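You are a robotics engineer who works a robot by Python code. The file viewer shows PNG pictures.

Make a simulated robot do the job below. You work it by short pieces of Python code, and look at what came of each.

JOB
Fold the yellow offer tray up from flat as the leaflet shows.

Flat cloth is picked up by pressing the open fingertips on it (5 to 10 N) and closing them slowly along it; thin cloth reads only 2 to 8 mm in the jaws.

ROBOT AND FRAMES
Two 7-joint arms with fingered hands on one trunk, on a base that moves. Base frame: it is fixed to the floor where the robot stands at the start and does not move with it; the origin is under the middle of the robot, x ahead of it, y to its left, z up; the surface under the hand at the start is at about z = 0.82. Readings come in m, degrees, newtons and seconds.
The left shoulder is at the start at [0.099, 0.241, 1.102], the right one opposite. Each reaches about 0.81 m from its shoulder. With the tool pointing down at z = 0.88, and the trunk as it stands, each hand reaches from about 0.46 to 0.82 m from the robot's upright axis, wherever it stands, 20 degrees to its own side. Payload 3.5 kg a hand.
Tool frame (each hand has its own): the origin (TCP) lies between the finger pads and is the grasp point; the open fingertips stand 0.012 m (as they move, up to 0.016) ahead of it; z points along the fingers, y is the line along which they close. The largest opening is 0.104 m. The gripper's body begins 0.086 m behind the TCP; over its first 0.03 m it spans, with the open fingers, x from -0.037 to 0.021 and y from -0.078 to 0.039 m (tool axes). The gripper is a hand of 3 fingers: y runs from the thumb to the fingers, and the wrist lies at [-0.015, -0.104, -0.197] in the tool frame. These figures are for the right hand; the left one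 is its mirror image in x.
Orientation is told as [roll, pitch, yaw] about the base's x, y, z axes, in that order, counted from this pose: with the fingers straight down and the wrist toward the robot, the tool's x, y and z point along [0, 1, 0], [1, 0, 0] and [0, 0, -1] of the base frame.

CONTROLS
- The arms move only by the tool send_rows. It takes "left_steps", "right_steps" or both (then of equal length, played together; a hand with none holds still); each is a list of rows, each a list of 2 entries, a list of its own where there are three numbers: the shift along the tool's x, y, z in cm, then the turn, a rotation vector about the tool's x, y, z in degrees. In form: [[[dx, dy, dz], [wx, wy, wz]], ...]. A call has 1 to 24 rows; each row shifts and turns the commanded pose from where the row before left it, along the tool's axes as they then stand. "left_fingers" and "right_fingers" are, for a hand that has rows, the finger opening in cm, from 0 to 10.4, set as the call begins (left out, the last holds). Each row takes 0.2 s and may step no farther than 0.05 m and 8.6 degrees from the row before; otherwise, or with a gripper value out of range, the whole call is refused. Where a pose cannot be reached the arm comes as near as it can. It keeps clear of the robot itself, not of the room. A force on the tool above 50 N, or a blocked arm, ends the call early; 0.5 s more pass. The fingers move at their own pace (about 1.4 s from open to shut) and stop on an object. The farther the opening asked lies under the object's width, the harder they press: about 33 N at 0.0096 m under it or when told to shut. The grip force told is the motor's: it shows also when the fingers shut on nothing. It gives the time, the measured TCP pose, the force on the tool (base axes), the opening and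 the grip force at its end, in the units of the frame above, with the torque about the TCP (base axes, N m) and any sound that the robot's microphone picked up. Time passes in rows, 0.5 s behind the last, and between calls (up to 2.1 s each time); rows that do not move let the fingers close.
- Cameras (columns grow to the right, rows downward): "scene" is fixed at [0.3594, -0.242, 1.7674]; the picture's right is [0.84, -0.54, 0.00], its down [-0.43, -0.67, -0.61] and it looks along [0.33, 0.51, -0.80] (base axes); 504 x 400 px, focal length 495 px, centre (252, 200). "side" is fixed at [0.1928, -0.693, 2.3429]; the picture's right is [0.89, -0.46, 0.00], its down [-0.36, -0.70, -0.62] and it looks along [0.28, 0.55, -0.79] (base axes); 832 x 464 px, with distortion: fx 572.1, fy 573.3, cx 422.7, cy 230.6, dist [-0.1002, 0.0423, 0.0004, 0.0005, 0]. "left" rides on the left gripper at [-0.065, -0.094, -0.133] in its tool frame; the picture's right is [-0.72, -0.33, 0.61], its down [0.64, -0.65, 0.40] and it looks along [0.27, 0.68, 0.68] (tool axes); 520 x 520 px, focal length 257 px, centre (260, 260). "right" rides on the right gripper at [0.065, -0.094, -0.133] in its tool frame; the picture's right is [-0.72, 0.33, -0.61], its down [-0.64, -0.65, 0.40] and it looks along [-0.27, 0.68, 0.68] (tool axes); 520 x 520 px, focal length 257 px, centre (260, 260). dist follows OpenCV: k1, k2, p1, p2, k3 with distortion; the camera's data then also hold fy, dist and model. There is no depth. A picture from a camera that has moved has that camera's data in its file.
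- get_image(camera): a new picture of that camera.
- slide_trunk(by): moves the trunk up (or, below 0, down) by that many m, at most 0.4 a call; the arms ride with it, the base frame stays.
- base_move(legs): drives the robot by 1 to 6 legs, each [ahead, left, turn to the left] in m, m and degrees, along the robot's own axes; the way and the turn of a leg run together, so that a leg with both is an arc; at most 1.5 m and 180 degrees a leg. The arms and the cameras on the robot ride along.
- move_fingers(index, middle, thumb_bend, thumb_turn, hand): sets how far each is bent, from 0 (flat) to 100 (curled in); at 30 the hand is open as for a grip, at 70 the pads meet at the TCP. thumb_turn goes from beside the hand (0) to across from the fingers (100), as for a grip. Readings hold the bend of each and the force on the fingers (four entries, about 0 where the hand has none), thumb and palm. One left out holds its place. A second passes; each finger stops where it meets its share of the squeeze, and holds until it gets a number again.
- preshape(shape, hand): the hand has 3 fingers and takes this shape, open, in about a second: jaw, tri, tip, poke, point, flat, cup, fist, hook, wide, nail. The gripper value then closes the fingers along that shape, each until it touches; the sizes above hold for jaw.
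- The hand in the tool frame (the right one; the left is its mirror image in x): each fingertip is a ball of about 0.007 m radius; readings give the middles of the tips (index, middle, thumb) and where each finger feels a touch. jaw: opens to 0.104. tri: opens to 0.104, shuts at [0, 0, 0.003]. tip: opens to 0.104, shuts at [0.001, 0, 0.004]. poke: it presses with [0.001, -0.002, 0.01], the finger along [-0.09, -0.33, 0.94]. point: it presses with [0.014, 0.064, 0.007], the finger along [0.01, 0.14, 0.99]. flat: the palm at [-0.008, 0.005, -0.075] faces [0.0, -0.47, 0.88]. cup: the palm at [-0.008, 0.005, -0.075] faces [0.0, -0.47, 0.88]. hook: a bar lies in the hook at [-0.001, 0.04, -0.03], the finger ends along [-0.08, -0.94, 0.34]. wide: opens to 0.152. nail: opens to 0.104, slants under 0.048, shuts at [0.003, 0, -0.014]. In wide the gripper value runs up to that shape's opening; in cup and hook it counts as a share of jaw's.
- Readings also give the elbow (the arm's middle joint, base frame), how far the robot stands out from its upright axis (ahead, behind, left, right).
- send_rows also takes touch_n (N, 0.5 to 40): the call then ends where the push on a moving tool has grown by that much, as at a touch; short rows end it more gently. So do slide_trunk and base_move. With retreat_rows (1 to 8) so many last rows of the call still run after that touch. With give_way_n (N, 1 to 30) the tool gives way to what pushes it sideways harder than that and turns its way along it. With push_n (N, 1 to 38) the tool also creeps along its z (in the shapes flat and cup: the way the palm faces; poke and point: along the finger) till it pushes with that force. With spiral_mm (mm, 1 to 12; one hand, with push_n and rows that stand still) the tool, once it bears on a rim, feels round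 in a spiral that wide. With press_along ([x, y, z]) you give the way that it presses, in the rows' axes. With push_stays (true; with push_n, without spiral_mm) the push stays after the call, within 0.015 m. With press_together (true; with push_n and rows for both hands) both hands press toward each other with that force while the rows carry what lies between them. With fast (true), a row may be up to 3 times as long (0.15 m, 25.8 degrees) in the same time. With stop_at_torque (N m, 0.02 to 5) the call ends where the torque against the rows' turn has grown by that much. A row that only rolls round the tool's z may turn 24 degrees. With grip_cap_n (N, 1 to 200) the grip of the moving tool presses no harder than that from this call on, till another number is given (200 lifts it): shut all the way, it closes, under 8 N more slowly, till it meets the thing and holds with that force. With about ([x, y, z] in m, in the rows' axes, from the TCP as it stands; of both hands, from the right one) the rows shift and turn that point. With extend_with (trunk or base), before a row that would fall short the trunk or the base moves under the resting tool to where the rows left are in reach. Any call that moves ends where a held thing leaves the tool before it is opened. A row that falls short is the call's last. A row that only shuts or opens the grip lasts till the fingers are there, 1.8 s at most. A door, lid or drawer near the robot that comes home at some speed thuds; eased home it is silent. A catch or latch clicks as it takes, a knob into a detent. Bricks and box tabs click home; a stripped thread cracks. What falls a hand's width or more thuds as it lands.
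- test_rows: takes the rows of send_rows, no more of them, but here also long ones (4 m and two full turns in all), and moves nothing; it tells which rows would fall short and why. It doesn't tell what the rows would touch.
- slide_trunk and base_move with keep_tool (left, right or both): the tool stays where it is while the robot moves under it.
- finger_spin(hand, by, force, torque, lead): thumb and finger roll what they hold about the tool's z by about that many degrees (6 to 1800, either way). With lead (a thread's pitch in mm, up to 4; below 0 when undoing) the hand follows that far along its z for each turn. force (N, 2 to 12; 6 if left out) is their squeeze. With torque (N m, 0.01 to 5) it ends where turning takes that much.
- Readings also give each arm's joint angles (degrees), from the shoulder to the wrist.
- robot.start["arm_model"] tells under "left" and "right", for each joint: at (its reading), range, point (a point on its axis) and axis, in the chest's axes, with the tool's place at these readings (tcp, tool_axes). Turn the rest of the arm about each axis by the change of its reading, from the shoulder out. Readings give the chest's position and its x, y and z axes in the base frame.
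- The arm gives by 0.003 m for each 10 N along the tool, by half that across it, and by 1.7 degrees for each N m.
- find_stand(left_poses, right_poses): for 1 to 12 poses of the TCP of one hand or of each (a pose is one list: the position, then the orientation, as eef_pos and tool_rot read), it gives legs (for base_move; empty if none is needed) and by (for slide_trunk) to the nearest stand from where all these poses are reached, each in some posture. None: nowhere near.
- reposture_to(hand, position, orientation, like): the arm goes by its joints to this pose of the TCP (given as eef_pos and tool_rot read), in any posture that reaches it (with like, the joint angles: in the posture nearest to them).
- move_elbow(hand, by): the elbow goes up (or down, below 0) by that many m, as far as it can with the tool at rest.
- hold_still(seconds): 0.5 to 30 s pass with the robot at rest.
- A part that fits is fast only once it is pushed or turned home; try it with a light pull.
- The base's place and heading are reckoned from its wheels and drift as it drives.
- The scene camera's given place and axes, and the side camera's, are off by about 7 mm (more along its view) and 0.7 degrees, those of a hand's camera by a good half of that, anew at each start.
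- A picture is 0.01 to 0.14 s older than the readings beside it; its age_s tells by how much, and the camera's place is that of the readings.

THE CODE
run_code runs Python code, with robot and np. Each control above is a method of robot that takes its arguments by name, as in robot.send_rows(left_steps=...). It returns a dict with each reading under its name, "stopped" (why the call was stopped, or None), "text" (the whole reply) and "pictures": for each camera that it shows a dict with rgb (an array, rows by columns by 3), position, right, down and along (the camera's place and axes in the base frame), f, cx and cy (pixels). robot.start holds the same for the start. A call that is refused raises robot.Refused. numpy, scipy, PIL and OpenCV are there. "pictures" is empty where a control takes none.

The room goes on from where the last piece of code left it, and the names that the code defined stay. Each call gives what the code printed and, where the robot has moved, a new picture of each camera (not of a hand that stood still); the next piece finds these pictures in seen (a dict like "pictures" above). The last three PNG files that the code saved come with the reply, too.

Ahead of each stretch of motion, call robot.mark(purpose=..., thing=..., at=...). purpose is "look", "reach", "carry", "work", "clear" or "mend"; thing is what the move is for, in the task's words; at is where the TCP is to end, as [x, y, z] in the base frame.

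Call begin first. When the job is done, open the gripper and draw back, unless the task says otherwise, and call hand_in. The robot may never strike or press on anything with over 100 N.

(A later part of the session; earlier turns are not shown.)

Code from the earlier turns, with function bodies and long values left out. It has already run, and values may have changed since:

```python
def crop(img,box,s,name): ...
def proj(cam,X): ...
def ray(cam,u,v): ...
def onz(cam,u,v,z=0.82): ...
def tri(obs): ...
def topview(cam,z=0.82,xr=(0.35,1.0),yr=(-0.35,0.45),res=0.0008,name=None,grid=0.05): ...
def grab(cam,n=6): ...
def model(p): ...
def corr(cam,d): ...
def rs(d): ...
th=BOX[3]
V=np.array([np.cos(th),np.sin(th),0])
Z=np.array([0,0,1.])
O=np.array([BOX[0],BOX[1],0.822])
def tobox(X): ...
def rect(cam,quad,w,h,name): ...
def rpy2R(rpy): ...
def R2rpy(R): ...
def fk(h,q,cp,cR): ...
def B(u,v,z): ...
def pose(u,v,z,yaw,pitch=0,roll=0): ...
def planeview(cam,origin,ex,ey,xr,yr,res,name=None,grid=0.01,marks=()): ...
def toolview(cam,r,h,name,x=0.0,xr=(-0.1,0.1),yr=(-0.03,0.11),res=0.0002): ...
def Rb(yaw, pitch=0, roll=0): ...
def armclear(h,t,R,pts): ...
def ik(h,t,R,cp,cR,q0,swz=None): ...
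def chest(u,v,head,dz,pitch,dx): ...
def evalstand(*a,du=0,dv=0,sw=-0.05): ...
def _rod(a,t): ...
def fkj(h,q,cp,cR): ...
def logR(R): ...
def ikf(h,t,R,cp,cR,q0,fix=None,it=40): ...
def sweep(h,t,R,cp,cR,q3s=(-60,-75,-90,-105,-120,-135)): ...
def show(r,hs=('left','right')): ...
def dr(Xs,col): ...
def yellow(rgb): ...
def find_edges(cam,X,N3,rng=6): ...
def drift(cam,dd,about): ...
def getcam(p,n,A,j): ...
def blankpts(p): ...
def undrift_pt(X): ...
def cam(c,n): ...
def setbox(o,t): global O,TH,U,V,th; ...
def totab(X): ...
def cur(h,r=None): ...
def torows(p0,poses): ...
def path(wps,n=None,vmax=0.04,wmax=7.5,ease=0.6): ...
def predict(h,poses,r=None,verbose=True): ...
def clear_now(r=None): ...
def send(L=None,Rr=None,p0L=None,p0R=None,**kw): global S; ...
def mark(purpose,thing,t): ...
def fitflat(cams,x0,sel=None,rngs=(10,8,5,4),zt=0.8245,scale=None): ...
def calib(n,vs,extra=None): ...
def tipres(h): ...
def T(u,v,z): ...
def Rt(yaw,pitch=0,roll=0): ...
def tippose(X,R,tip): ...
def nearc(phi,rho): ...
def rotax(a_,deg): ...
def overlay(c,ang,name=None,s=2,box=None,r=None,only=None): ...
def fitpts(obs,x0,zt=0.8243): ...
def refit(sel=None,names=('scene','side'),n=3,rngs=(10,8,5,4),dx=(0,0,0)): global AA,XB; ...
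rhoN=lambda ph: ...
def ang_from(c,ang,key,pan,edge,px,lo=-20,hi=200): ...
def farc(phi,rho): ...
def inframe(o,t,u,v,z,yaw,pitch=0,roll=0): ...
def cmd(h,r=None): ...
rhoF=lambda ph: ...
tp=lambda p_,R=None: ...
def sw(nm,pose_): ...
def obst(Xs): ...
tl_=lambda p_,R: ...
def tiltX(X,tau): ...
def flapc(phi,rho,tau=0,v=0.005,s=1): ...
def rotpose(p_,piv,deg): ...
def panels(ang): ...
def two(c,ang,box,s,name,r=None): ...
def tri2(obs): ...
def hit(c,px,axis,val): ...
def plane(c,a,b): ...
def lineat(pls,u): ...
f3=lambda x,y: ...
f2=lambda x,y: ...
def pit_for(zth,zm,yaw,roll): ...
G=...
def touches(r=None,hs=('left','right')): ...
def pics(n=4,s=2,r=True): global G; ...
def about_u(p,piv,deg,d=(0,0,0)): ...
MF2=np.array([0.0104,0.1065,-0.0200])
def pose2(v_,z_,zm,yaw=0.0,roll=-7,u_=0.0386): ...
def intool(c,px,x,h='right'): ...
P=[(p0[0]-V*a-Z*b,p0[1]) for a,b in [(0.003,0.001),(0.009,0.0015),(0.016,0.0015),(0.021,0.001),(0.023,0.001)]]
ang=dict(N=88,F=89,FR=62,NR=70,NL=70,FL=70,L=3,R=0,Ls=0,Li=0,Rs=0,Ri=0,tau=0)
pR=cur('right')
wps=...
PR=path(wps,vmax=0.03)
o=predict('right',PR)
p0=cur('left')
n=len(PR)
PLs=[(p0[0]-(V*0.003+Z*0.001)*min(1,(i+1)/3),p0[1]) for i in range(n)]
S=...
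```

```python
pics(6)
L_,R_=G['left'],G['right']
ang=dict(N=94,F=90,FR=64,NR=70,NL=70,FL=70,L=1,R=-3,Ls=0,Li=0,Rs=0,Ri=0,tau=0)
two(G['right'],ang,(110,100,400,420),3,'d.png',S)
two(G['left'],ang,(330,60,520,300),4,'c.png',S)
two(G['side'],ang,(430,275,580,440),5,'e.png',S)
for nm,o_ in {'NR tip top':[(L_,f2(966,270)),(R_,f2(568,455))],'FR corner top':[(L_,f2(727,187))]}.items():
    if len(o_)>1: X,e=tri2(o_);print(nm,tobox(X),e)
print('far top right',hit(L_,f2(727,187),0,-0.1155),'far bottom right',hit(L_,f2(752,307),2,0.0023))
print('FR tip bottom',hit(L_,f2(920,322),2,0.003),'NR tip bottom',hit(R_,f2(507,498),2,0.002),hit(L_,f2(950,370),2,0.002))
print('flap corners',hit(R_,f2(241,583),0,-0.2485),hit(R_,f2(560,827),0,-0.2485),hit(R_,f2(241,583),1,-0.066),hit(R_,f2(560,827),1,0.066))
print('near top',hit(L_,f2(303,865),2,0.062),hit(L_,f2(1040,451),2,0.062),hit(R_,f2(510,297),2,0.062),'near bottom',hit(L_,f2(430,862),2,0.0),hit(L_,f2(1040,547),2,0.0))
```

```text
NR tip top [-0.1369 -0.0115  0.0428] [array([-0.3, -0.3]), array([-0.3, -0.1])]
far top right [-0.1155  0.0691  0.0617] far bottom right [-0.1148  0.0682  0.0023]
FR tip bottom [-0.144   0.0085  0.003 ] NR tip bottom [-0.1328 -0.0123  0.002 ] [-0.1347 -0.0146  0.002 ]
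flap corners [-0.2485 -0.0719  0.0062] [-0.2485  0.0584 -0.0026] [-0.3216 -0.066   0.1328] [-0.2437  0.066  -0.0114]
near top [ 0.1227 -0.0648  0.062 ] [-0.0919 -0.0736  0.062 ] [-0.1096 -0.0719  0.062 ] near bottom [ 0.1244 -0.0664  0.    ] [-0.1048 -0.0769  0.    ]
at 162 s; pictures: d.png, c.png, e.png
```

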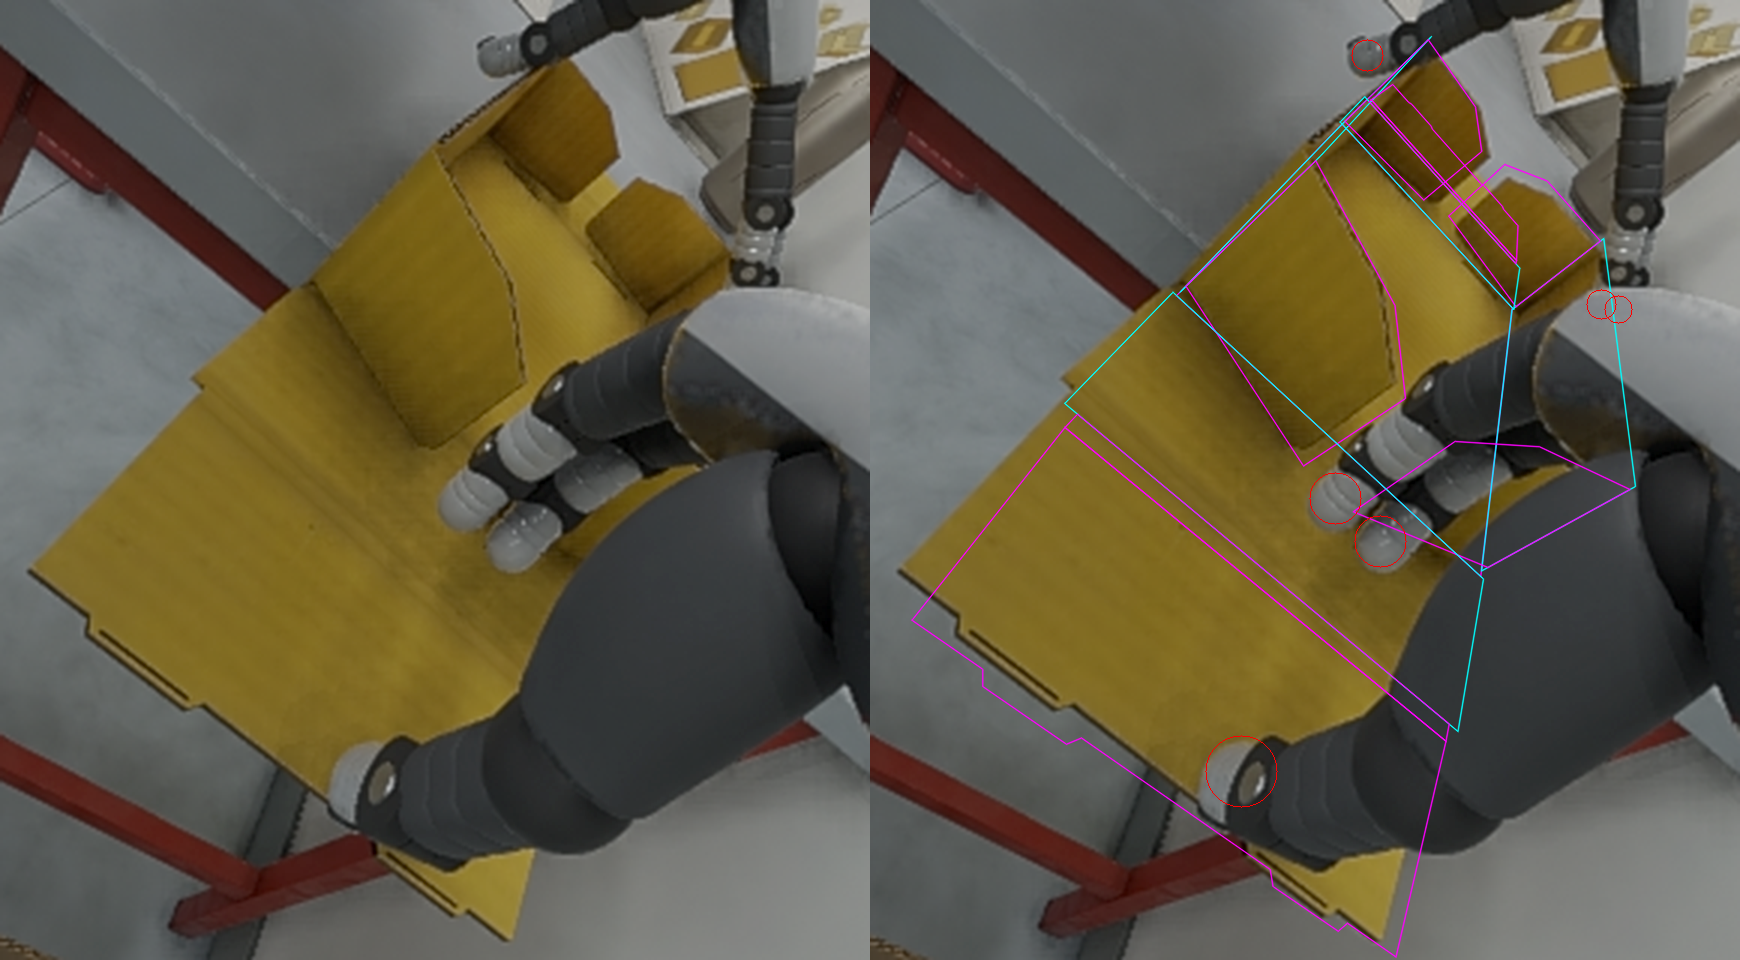

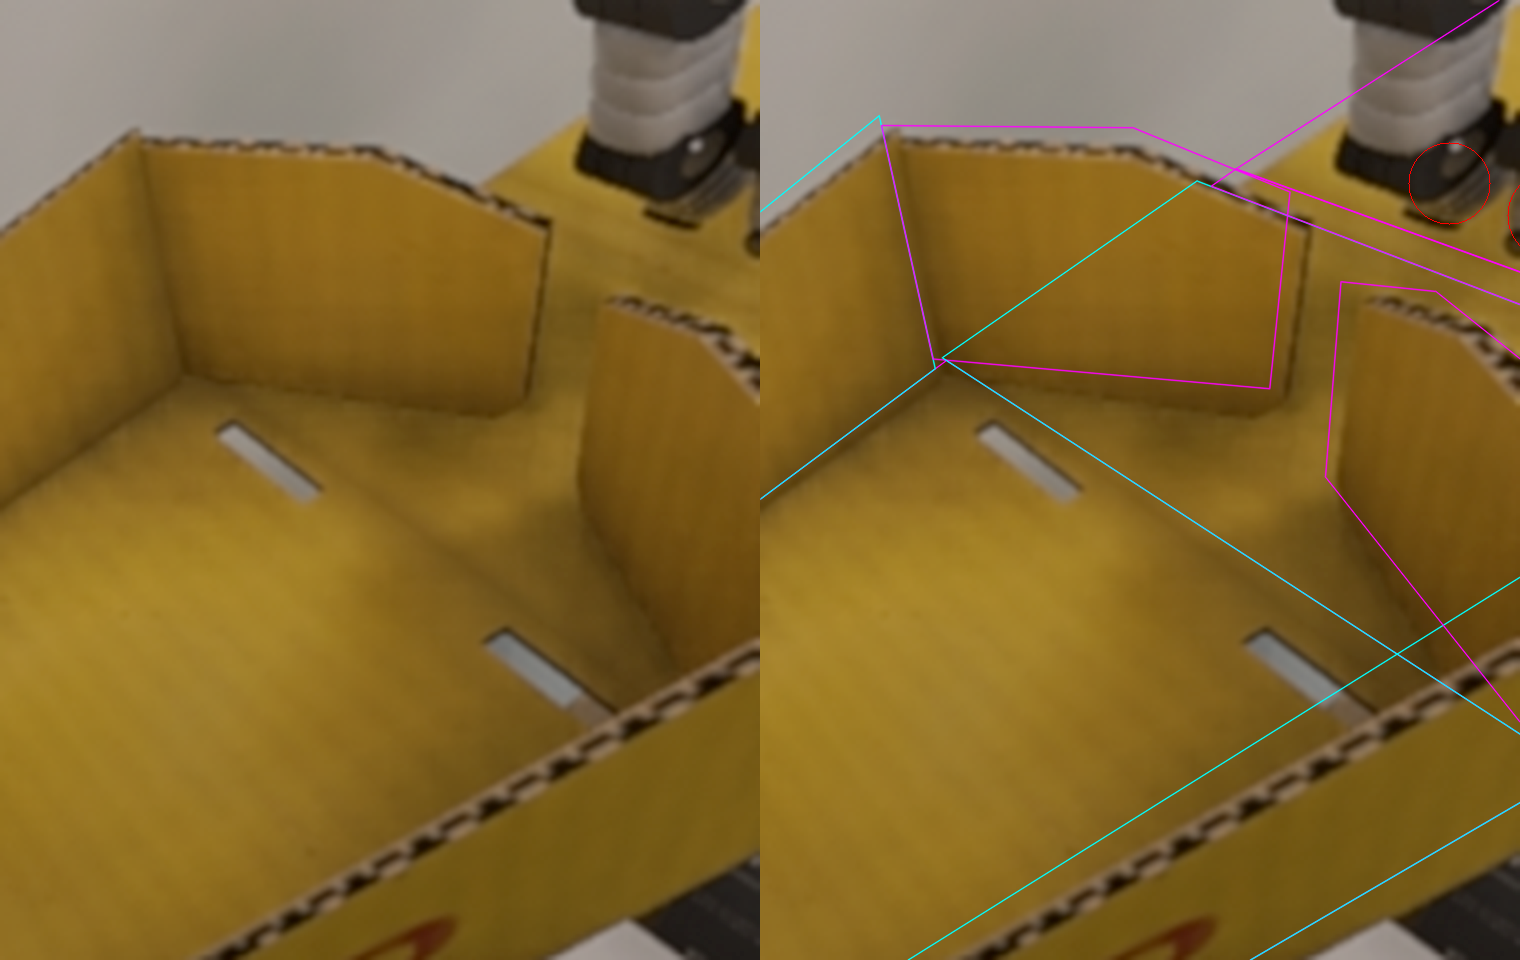

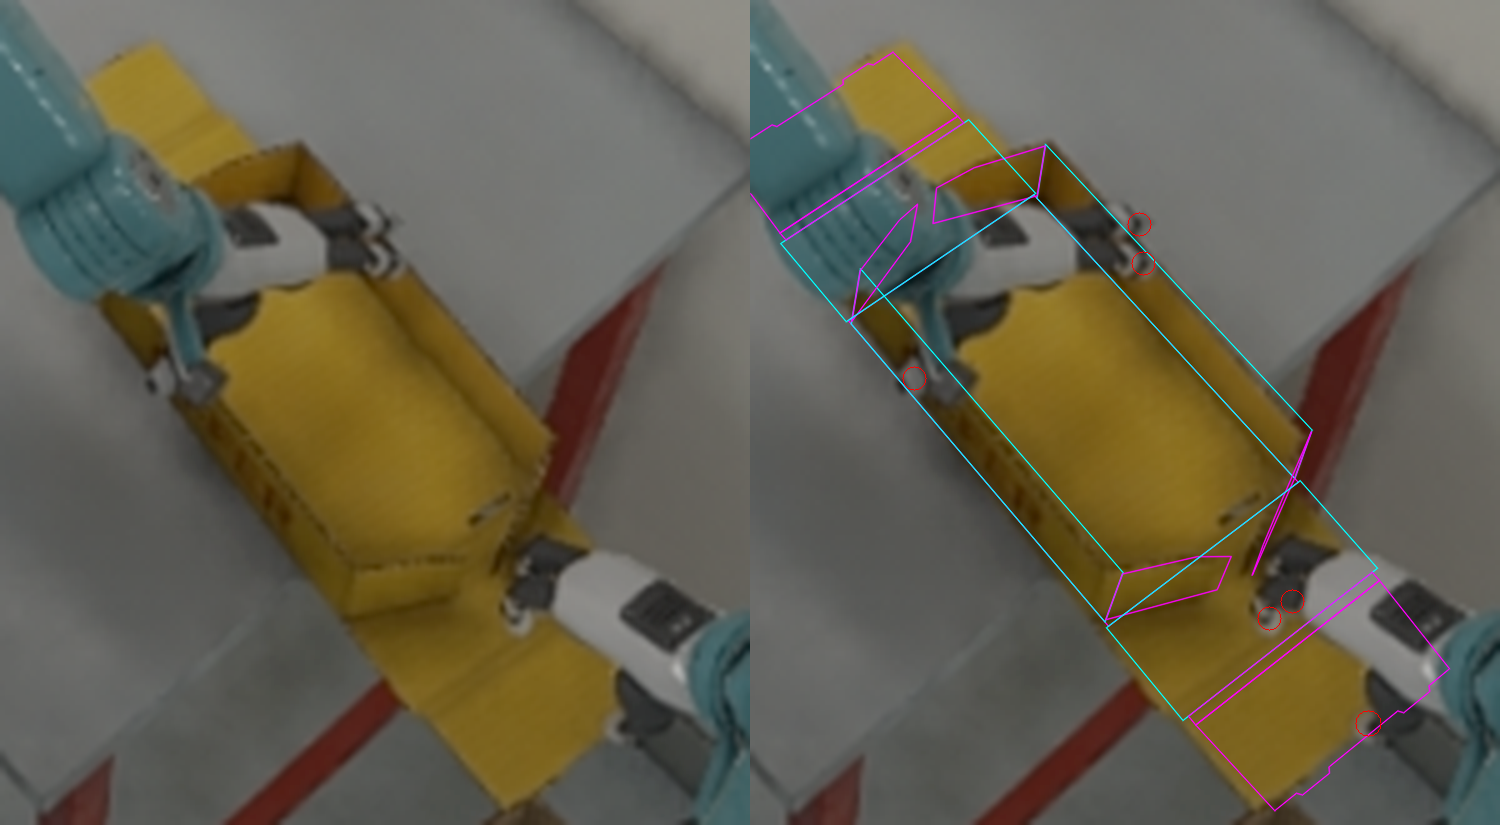

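```python
S=robot.hold_still(seconds=0.5);show(S,['left']);touches(hs=['left'])
pics(6);L_,R_,D_=G['left'],G['right'],G['side']
crop(L_['rgb'],(160,160,280,250),8,'c.png');crop(R_['rgb'],(320,120,400,210),8,'d.png')
f4=lambda x,y:(330+x/4,60+y/4);f3r=lambda x,y:(110+x/3,100+y/3);f5=lambda x,y:(430+x/5,275+y/5)
obs=[(L_,(-0.1155,0.053),f4(232,421)),(L_,(-0.110,0.053),f4(216,432)),(L_,(-0.1155,0.0235),f4(323,490)),(L_,(-0.1155,-0.0235),f4(503,628)),(L_,(-0.110,-0.0235),f4(485,641)),
(R_,(-0.2503,-0.066),f3r(29,569)),(R_,(-0.2503,0.066),f3r(512,939)),(R_,(-0.1835,-0.0735),f3r(192,378)),(L_,(0.1835,-0.0735),f2(305,930)),(L_,(0.2503,-0.066),f2(188,967)),(D_,(0.2503,0.066),f5(155,42))]
for c,uv,px in obs: print(uv,hit(c,px,2,0.0023))
XB=fitpts(obs,[O[0],O[1],th])
```

```text
t 162.7 stopped: None | sound: []
left tcp [ 0.0265 -0.0272  0.0492] rot [-7.0, 3.5, 9.2] F(uvz) [ 1.  -2.3 11. ] w 0.1345 bend [5.0, 0.0, 32.0, 100.0] ff [8.1, 8.7, 0.0, 0.1, 2.0, 0.0]
   tips [[0.0193, 0.065, 0.0634], [0.0398, 0.0807, 0.0625], [0.0446, -0.0814, 0.0503]] q [92.1, 15.7, -122.5, 96.2, 41.1, -53.5, 108.5]
chest [0.2231, -0.212, 1.2593] [0.978, 0.1887, -0.0886] robot [0.1937, -0.2151, 10.7] out [0.611, 0.24, 0.368, 0.469] trunk [-0.352, 0.402]
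left touch [[0.021, 0.0719, 0.0607], [0.041, 0.0764, 0.0614], [0.0423, -0.0683, 0.0624]] tool tips [[-0.0104, 0.0911, -0.0187], [0.0099, 0.107, -0.0212], [0.0187, -0.054, -0.0001]] [[-0.0084, 0.0981, -0.0166], [0.0112, 0.1028, -0.02], [0.0147, -0.0417, -0.0126]]
(-0.1155, 0.053) [-0.1115  0.0464  0.0023]
(-0.11, 0.053) [-0.1077  0.0465  0.0023]
(-0.1155, 0.0235) [-0.1102  0.0174  0.0023]
(-0.1155, -0.0235) [-0.1079 -0.0281  0.0023]
(-0.11, -0.0235) [-0.1044 -0.0283  0.0023]
(-0.2503, -0.066) [-0.2456 -0.0731  0.0023]
(-0.2503, 0.066) [-0.2506  0.0546  0.0023]
(-0.1835, -0.0735) [-0.1794 -0.0774  0.0023]
(0.1835, -0.0735) [ 0.1872 -0.0642  0.0023]
(0.2503, -0.066) [ 0.2587 -0.0522  0.0023]
(0.2503, 0.066) [0.2506 0.0773 0.0023]
res [ 0.2 -3.1 -1.5 -1.9  0.5 -3.4  2.3 -3.5 -0.8 -2.1  1.4 -4.7  2.7 -2.4
  0.1 -3.6 -0.7  1.   3.4  1.   0.2  0.6] [-0.1831 -0.0587  0.    ] 6.412401588772419
at 163 s; pictures: scene, side, c.png, d.png
```

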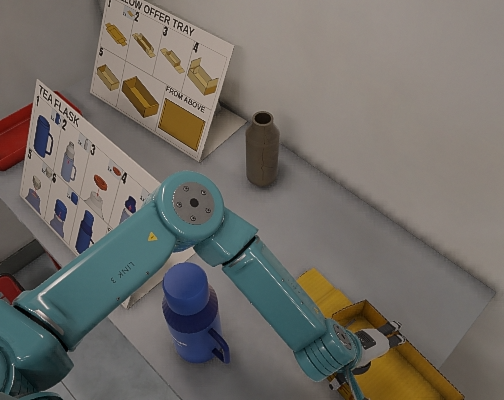

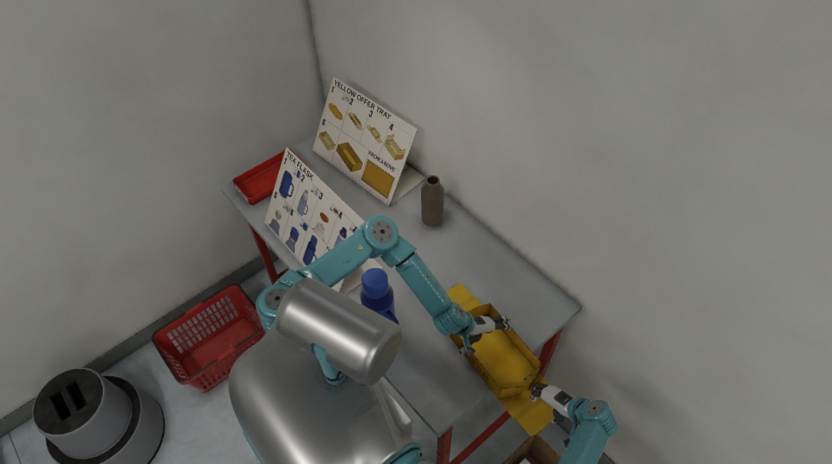

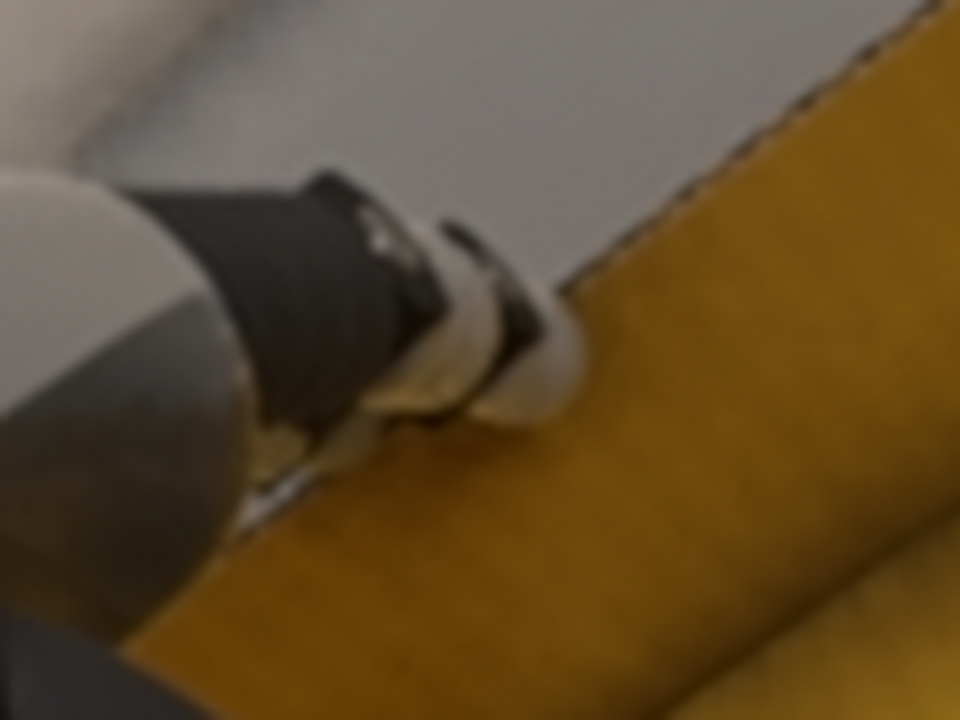

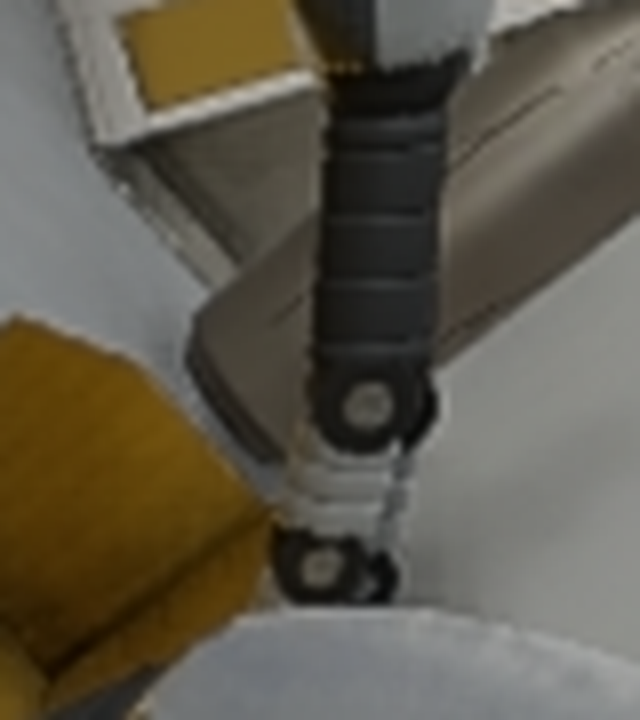

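```python
setbox([XB[0],XB[1],0.822],XB[2]);show(S)
WT=np.array([-0.002,0.086,-0.012])
cp=np.array(S['chest position']);cR=np.array(S['chest axes']).T
pR=cur('right')
for psi in (50,60,70):
  for pit in (15,22):
    p=tippose(B(-0.237,0.0,-0.020),Rb(psi,pit),WT)
    q,e,pts=ikf('right',p[0],p[1],cp,cR,S['right_joint angles'])
    tr=robot.test_rows(right_steps=torows(pR,[p]))
    print(psi,pit,tobox(p[0]),np.round(q),round(e,4),'elbow',tobox(pts[3]),tr['text'][:150].replace('\n',' '))
```

```text
t 162.7 stopped: None | sound: []
left tcp [ 0.0224 -0.0292  0.0492] rot [-7.0, 3.5, 9.2] F(uvz) [ 0.9 -2.3 11. ] w 0.1345 bend [5.0, 0.0, 32.0, 100.0] ff [8.1, 8.7, 0.0, 0.1, 2.0, 0.0]
   tips [[0.0189, 0.0633, 0.0634], [0.0401, 0.0781, 0.0625], [0.0384, -0.084, 0.0503]] q [92.1, 15.7, -122.5, 96.2, 41.1, -53.5, 108.5]
right tcp [-0.2132  0.0065  0.0247] rot [0.2, -8.1, 98.8] F(uvz) [-1.   0.4 -0.3] w 0.0598 bend [47.0, 47.0, 48.0, 100.0] ff [0.0, 0.0, 0.0, 0.0, 0.1, 0.0]
   tips [[-0.1765, -0.0007, 0.0264], [-0.176, 0.0164, 0.026], [-0.2501, 0.0084, 0.0173]] q [52.7, 35.3, -54.5, 59.5, 103.2, -69.6, -84.3]
chest [0.2231, -0.212, 1.2593] [0.978, 0.1887, -0.0886] robot [0.1937, -0.2151, 10.7] out [0.611, 0.24, 0.368, 0.469] trunk [-0.352, 0.402]
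50 15 [-0.297  -0.0529 -0.0538] [ 18.  54. -44.  83. 109. -24. -69.] 0.0001 elbow [-0.5048 -0.3672  0.2497] every row is in reach right fingertips at the last pose, as now bent (base frame): [[0.699, -0.383, 0.775], [0.714, -0.392, 0.775], [0.664, -0.447, 0.
50 22 [-0.2934 -0.0499 -0.0633] [ 11.  47. -33.  77. 122. -29. -90.] 0.0 elbow [-0.4851 -0.3837  0.2225] every row is in reach right fingertips at the last pose, as now bent (base frame): [[0.702, -0.38, 0.77], [0.716, -0.389, 0.77], [0.668, -0.441, 0.742
60 15 [-0.3053 -0.0417 -0.0538] [ 23.  50. -41.  73. 115. -39. -84.] 0.0 elbow [-0.4899 -0.3468  0.2424] every row is in reach right fingertips at the last pose, as now bent (base frame): [[0.705, -0.387, 0.775], [0.721, -0.394, 0.775], [0.682, -0.456, 0.
60 22 [-0.3012 -0.0394 -0.0633] [ 20.  45. -35.  65. 125. -44. -98.] 0.0 elbow [-0.4731 -0.3519  0.2232] every row is in reach right fingertips at the last pose, as now bent (base frame): [[0.707, -0.384, 0.77], [0.722, -0.391, 0.77], [0.684, -0.45, 0.742
70 15 [-0.3115 -0.0292 -0.0538] [ 31.  45. -42.  59. 117. -54. -95.] 0.0 elbow [-0.4687 -0.3145  0.2401] every row is in reach right fingertips at the last pose, as now bent (base frame): [[0.712, -0.391, 0.775], [0.729, -0.395, 0.775], [0.701, -0.463, 0.
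70 22 [-0.307  -0.0276 -0.0633] [  31.   40.  -38.   49.  124.  -60. -107.] 0.0 elbow [-0.4497 -0.3095  0.2265] every row is in reach right fingertips at the last pose, as now bent (base frame): [[0.713, -0.388, 0.77], [0.73, -0.392, 0.77], [0.702, -0.457, 0.742
at 163 s; pictures: scene, side
```

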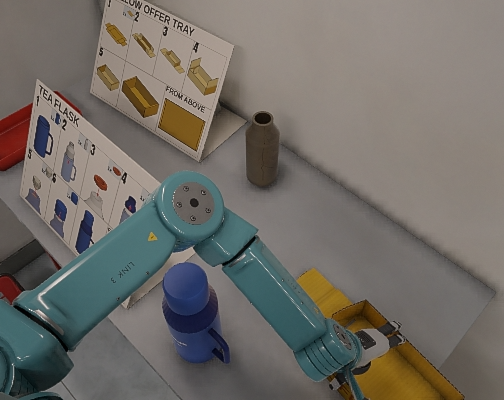

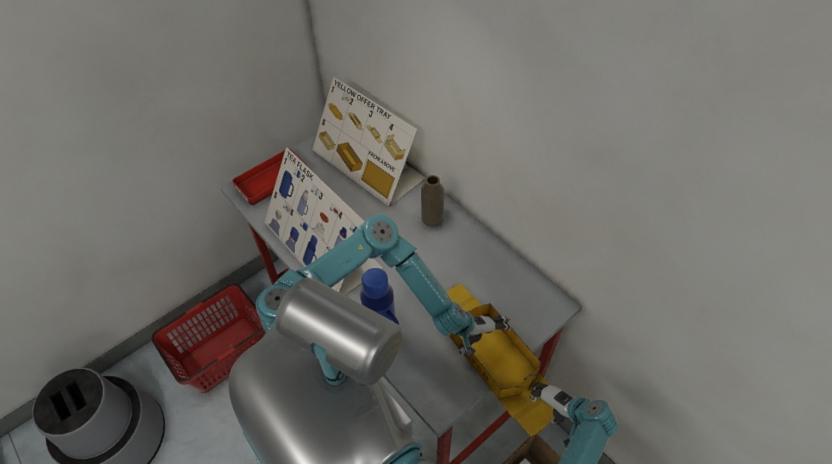

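```python
pR=cur('right');PSI=66
pe=tippose(B(-0.240,0.012,-0.024),Rb(PSI,22),WT)
JT=np.array([-0.0025,0.059,0.0035]);JK=np.array([-0.011,0.074,-0.035])
wps=[pR,(B(-0.262,-0.002,0.024),Rb(84,11)),(B(-0.312,-0.016,0.000),Rb(73,17)),(B(-0.318,-0.022,-0.045),Rb(68,21)),pe]
PR=path(wps,vmax=0.03);o=predict('right',PR)
for t_,R_2 in PR: print('tip',tobox(t_+R_2@JT),'knuckle',tobox(t_+R_2@JK),'base',tobox(t_+R_2@[0,0.05,-0.075]),'thumb',tobox(t_+R_2@[0,-0.06,0.002]))
print(robot.test_rows(right_steps=torows(pR,PR))['text'][:60])
```

```text
right rows 7 min clear 0.285 wall at 0 max ik err 0.0001 end q [  29.   40.  -37.   50.  124.  -56. -105.] elbow [-0.5891 -0.4259  0.2233]
tip [-0.1722  0.007   0.0305] knuckle [-0.1635  0.0156  0.0709] base [-0.1935  0.0044  0.1066] thumb [-0.2899  0.0034  0.0131]
tip [-0.1955  0.0069  0.0315] knuckle [-0.1884  0.0159  0.0721] base [-0.2183  0.0026  0.1071] thumb [-0.3122 -0.0048  0.0113]
tip [-0.2282  0.0054  0.0292] knuckle [-0.224   0.0147  0.0701] base [-0.2541 -0.002   0.1035] thumb [-0.3421 -0.0176  0.0032]
tip [-0.2574  0.0032  0.0145] knuckle [-0.2568  0.0122  0.0557] base [-0.2868 -0.0083  0.087 ] thumb [-0.3661 -0.0322 -0.0187]
tip [-0.2647  0.001  -0.0115] knuckle [-0.2665  0.0094  0.0298] base [-0.2965 -0.0134  0.0594] thumb [-0.3695 -0.0403 -0.05  ]
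tip [-0.2658  0.002  -0.0335] knuckle [-0.2691  0.0099  0.0078] base [-0.2989 -0.0144  0.0363] thumb [-0.3678 -0.0431 -0.0753]
tip [-0.2578  0.0046 -0.0485] knuckle [-0.2617  0.0122 -0.0072] base [-0.2912 -0.013   0.0209] thumb [-0.3581 -0.0428 -0.0917]
every row is in reach
right fingertips at the last pose, as
at 163 s; pictures: scene, side
```

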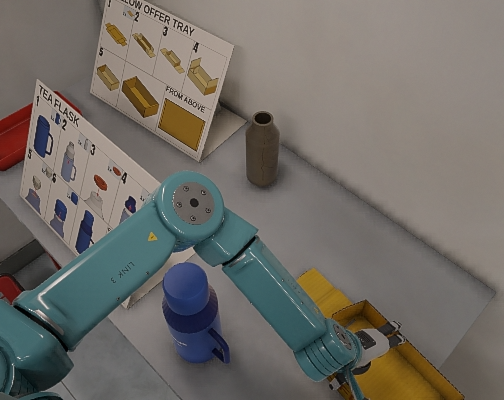

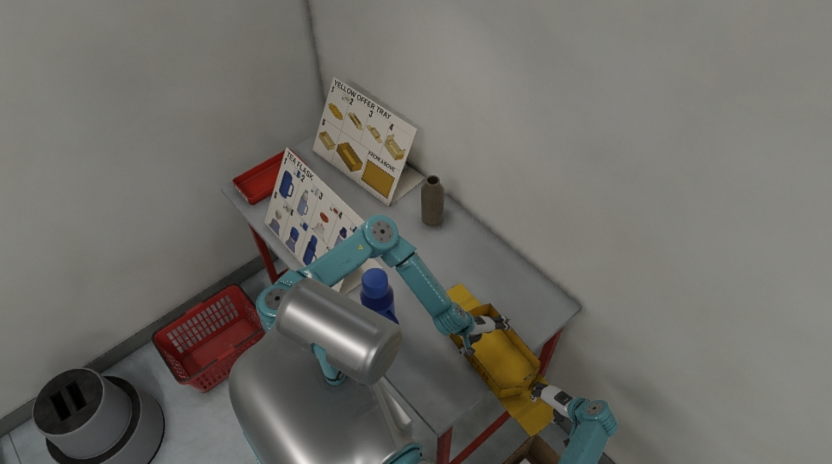

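```python
mark('work','long walls of the yellow offer tray',cur('left')[0]+V*0.013)
S=robot.move_fingers(thumb_bend=6,thumb_turn=96,hand='left');show(S,['left']);touches(hs=['left'])
ff=S['left_finger forces']
if ff[0]+ff[1]>4:
    pR=cur('right')
    wps=[pR,(B(-0.268,-0.002,0.026),Rb(84,11)),(B(-0.323,-0.018,0.002),Rb(73,17)),(B(-0.326,-0.024,-0.045),Rb(68,21)),pe]
    PR=path(wps,vmax=0.028);n=len(PR);p0=cur('left')
    PLs=[(p0[0]+(V*0.012-Z*0.002)*min(1,(i+1)/4),p0[1]) for i in range(n)]
    mark('reach','right end wall of the yellow offer tray',PR[-1][0])
    send(L=PLs,p0L=p0,Rr=PR,right_fingers=10.4);show(S);touches(hs=['left'])
pics()
```

```text
t 163.9 stopped: None | sound: []
left tcp [ 0.0225 -0.0322  0.0462] rot [-6.8, 5.3, 9.0] F(uvz) [-0.1 -0.3  4.2] w 0.1626 bend [0.0, 1.0, 12.0, 94.0] ff [0.8, 0.8, 0.1, 0.0, 2.8, 0.0]
   tips [[0.0182, 0.0674, 0.0641], [0.041, 0.0735, 0.0535], [0.0041, -0.1091, 0.0655]] q [92.0, 15.4, -122.5, 95.3, 43.4, -52.6, 107.0]
chest [0.2237, -0.2121, 1.2592] [0.978, 0.1886, -0.0891] robot [0.1937, -0.2151, 10.7] out [0.606, 0.24, 0.367, 0.469] trunk [-0.352, 0.402]
left touch [[0.0186, 0.0622, 0.0616], [0.0418, 0.0612, 0.0616], [0.0042, -0.1078, 0.0583]] tool tips [[-0.0119, 0.0972, -0.0258], [0.0116, 0.1053, -0.0186], [-0.0162, -0.0791, -0.0102]] [[-0.0109, 0.0923, -0.0229], [0.0121, 0.0923, -0.0256], [-0.0153, -0.0772, -0.0032]]
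at 164 s; pictures: scene, left, side, c.png, d.png
```

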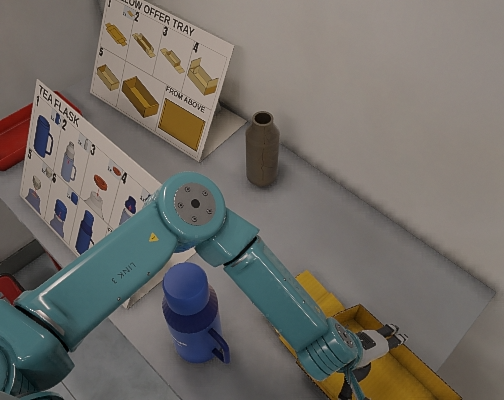

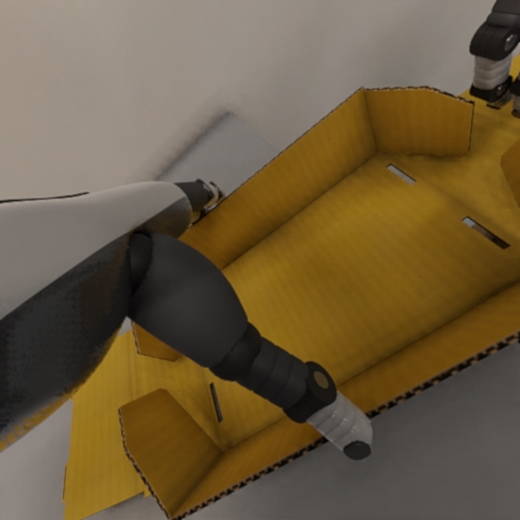

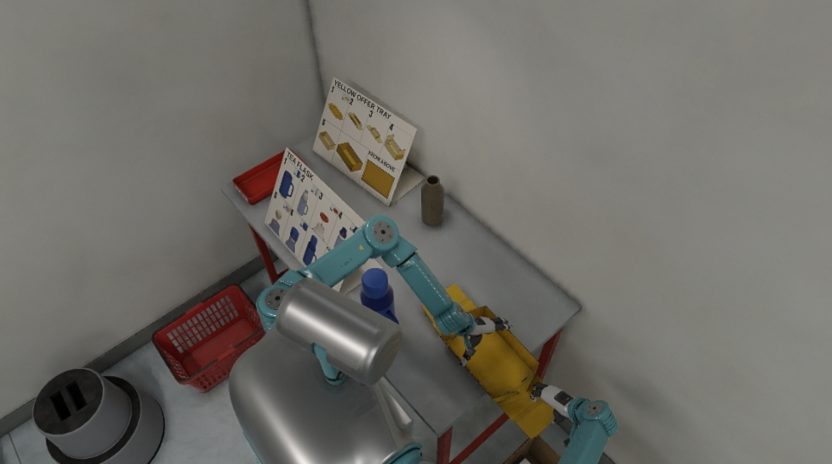

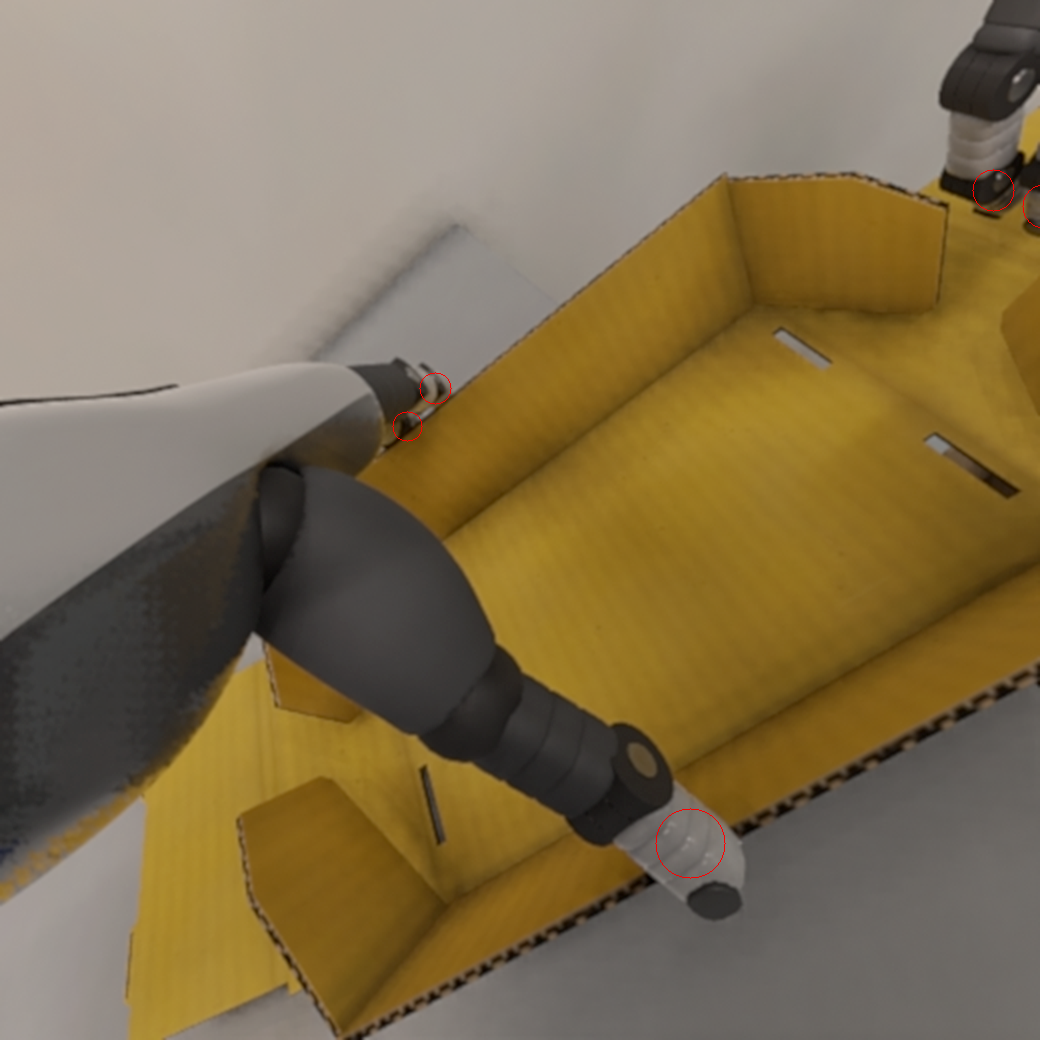

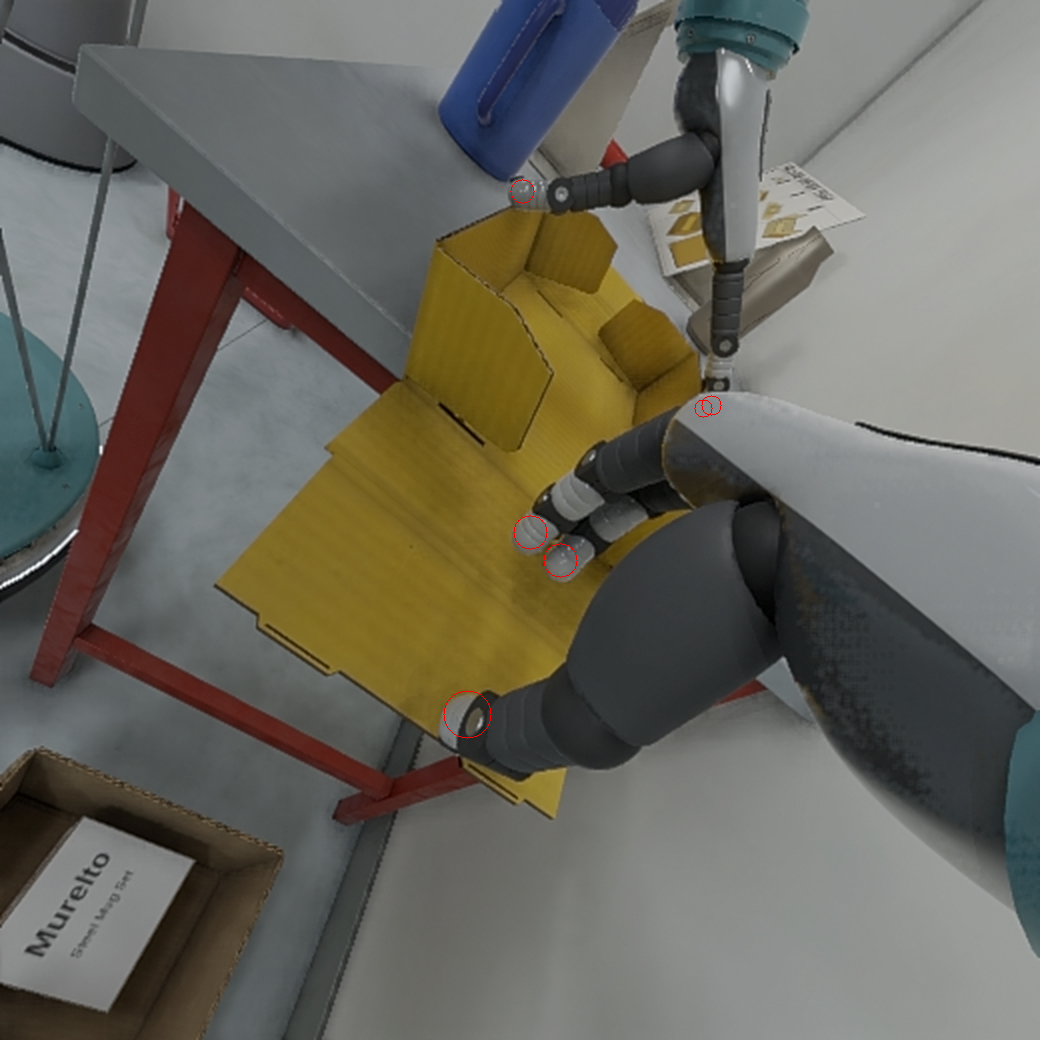

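```python
pics(8);L_,R_,D_,C_=G['left'],G['right'],G['side'],G['scene']
overlay(R_,None,'c.png',s=10,box=(205,70,305,150),r=S)
overlay(L_,None,'d.png',s=6,box=(270,340,420,490),r=S)
obs=[(L_,(-0.1155,0.053),f2(781,327)),(L_,(-0.110,0.053),f2(773,334)),(L_,(-0.1155,0.0235),f2(833,363)),(L_,(-0.1155,-0.0235),f2(933,433)),(L_,(-0.110,-0.0235),f2(923,442)),(L_,(-0.1155,-0.053),f2(1020,490)),
(R_,(-0.2503,-0.066),f2(215,586)),(R_,(-0.2503,0.066),f2(555,818)),(R_,(-0.1835,-0.0735),f2(326,446)),(L_,(0.1125,-0.053),f2(441,843)),(L_,(0.1125,-0.0235),f2(424,767))]
XB=fitpts(obs,[O[0],O[1],th]);setbox([XB[0],XB[1],0.822],XB[2]);show(S);touches(hs=['left'])
pn=[plane(L_,f2(350,1040),f2(1040,681)),plane(R_,f2(437,240),f2(507,207))]
for u in(-0.1,0.0,0.1): print(lineat(pn,u))
print([hit(L_,f2(740,836),2,z) for z in (0.054,0.057)])
ang=dict(N=67,F=91,FR=64,NR=70,NL=70,FL=70,L=10,R=0,Ls=0,Li=0,Rs=0,Ri=0,tau=0)
overlay(L_,ang,'e.png',s=2,r=S)
```

```text
res [-0.4 -2.4 -2.1 -1.7 -0.4 -3.4  2.4 -3.7 -0.3 -3.1  2.4 -3.7  1.7 -5.9
  3.2 -3.7 -0.3 -3.8  0.5  1.4 -0.9  0.7] [-0.1835 -0.0749  0.    ] 9.428350692120532
t 163.9 stopped: None | sound: []
left tcp [ 0.0258 -0.0148  0.0462] rot [-6.8, 5.3, 9.0] F(uvz) [-0.  -0.3  4.2] w 0.1626 bend [0.0, 1.0, 12.0, 94.0] ff [0.8, 0.8, 0.1, 0.0, 2.8, 0.0]
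   tips [[0.0162, 0.0844, 0.0641], [0.0387, 0.0917, 0.0535], [0.0115, -0.0926, 0.0655]] q [92.0, 15.4, -122.5, 95.3, 43.4, -52.6, 107.0]
right tcp [-0.2119  0.0118  0.0245] rot [0.1, -8.2, 98.8] F(uvz) [ 0.5 -0.8  0.3] w 0.0598 bend [47.0, 47.0, 48.0, 100.0] ff [0.1, 0.1, 0.0, 0.0, 0.1, 0.0]
   tips [[-0.1748, 0.0065, 0.0262], [-0.1753, 0.0236, 0.0258], [-0.2488, 0.0117, 0.0171]] q [52.7, 35.4, -54.5, 59.6, 103.2, -69.6, -84.3]
chest [0.2237, -0.2121, 1.2592] [0.978, 0.1886, -0.0891] robot [0.1937, -0.2151, 10.7] out [0.606, 0.24, 0.367, 0.469] trunk [-0.352, 0.402]
left touch [[0.0169, 0.0793, 0.0616], [0.0401, 0.0794, 0.0616], [0.0115, -0.0913, 0.0583]] tool tips [[-0.0119, 0.0972, -0.0258], [0.0116, 0.1053, -0.0186], [-0.0162, -0.0791, -0.0102]] [[-0.0109, 0.0923, -0.0229], [0.0121, 0.0923, -0.0256], [-0.0153, -0.0772, -0.0032]]
[-0.1    -0.097   0.0483]
[-0.     -0.0951  0.0512]
[ 0.1    -0.0933  0.054 ]
[array([ 0.0041, -0.095 ,  0.054 ]), array([ 0.0036, -0.0951,  0.057 ])]
at 164 s; pictures: c.png, d.png, e.png
```

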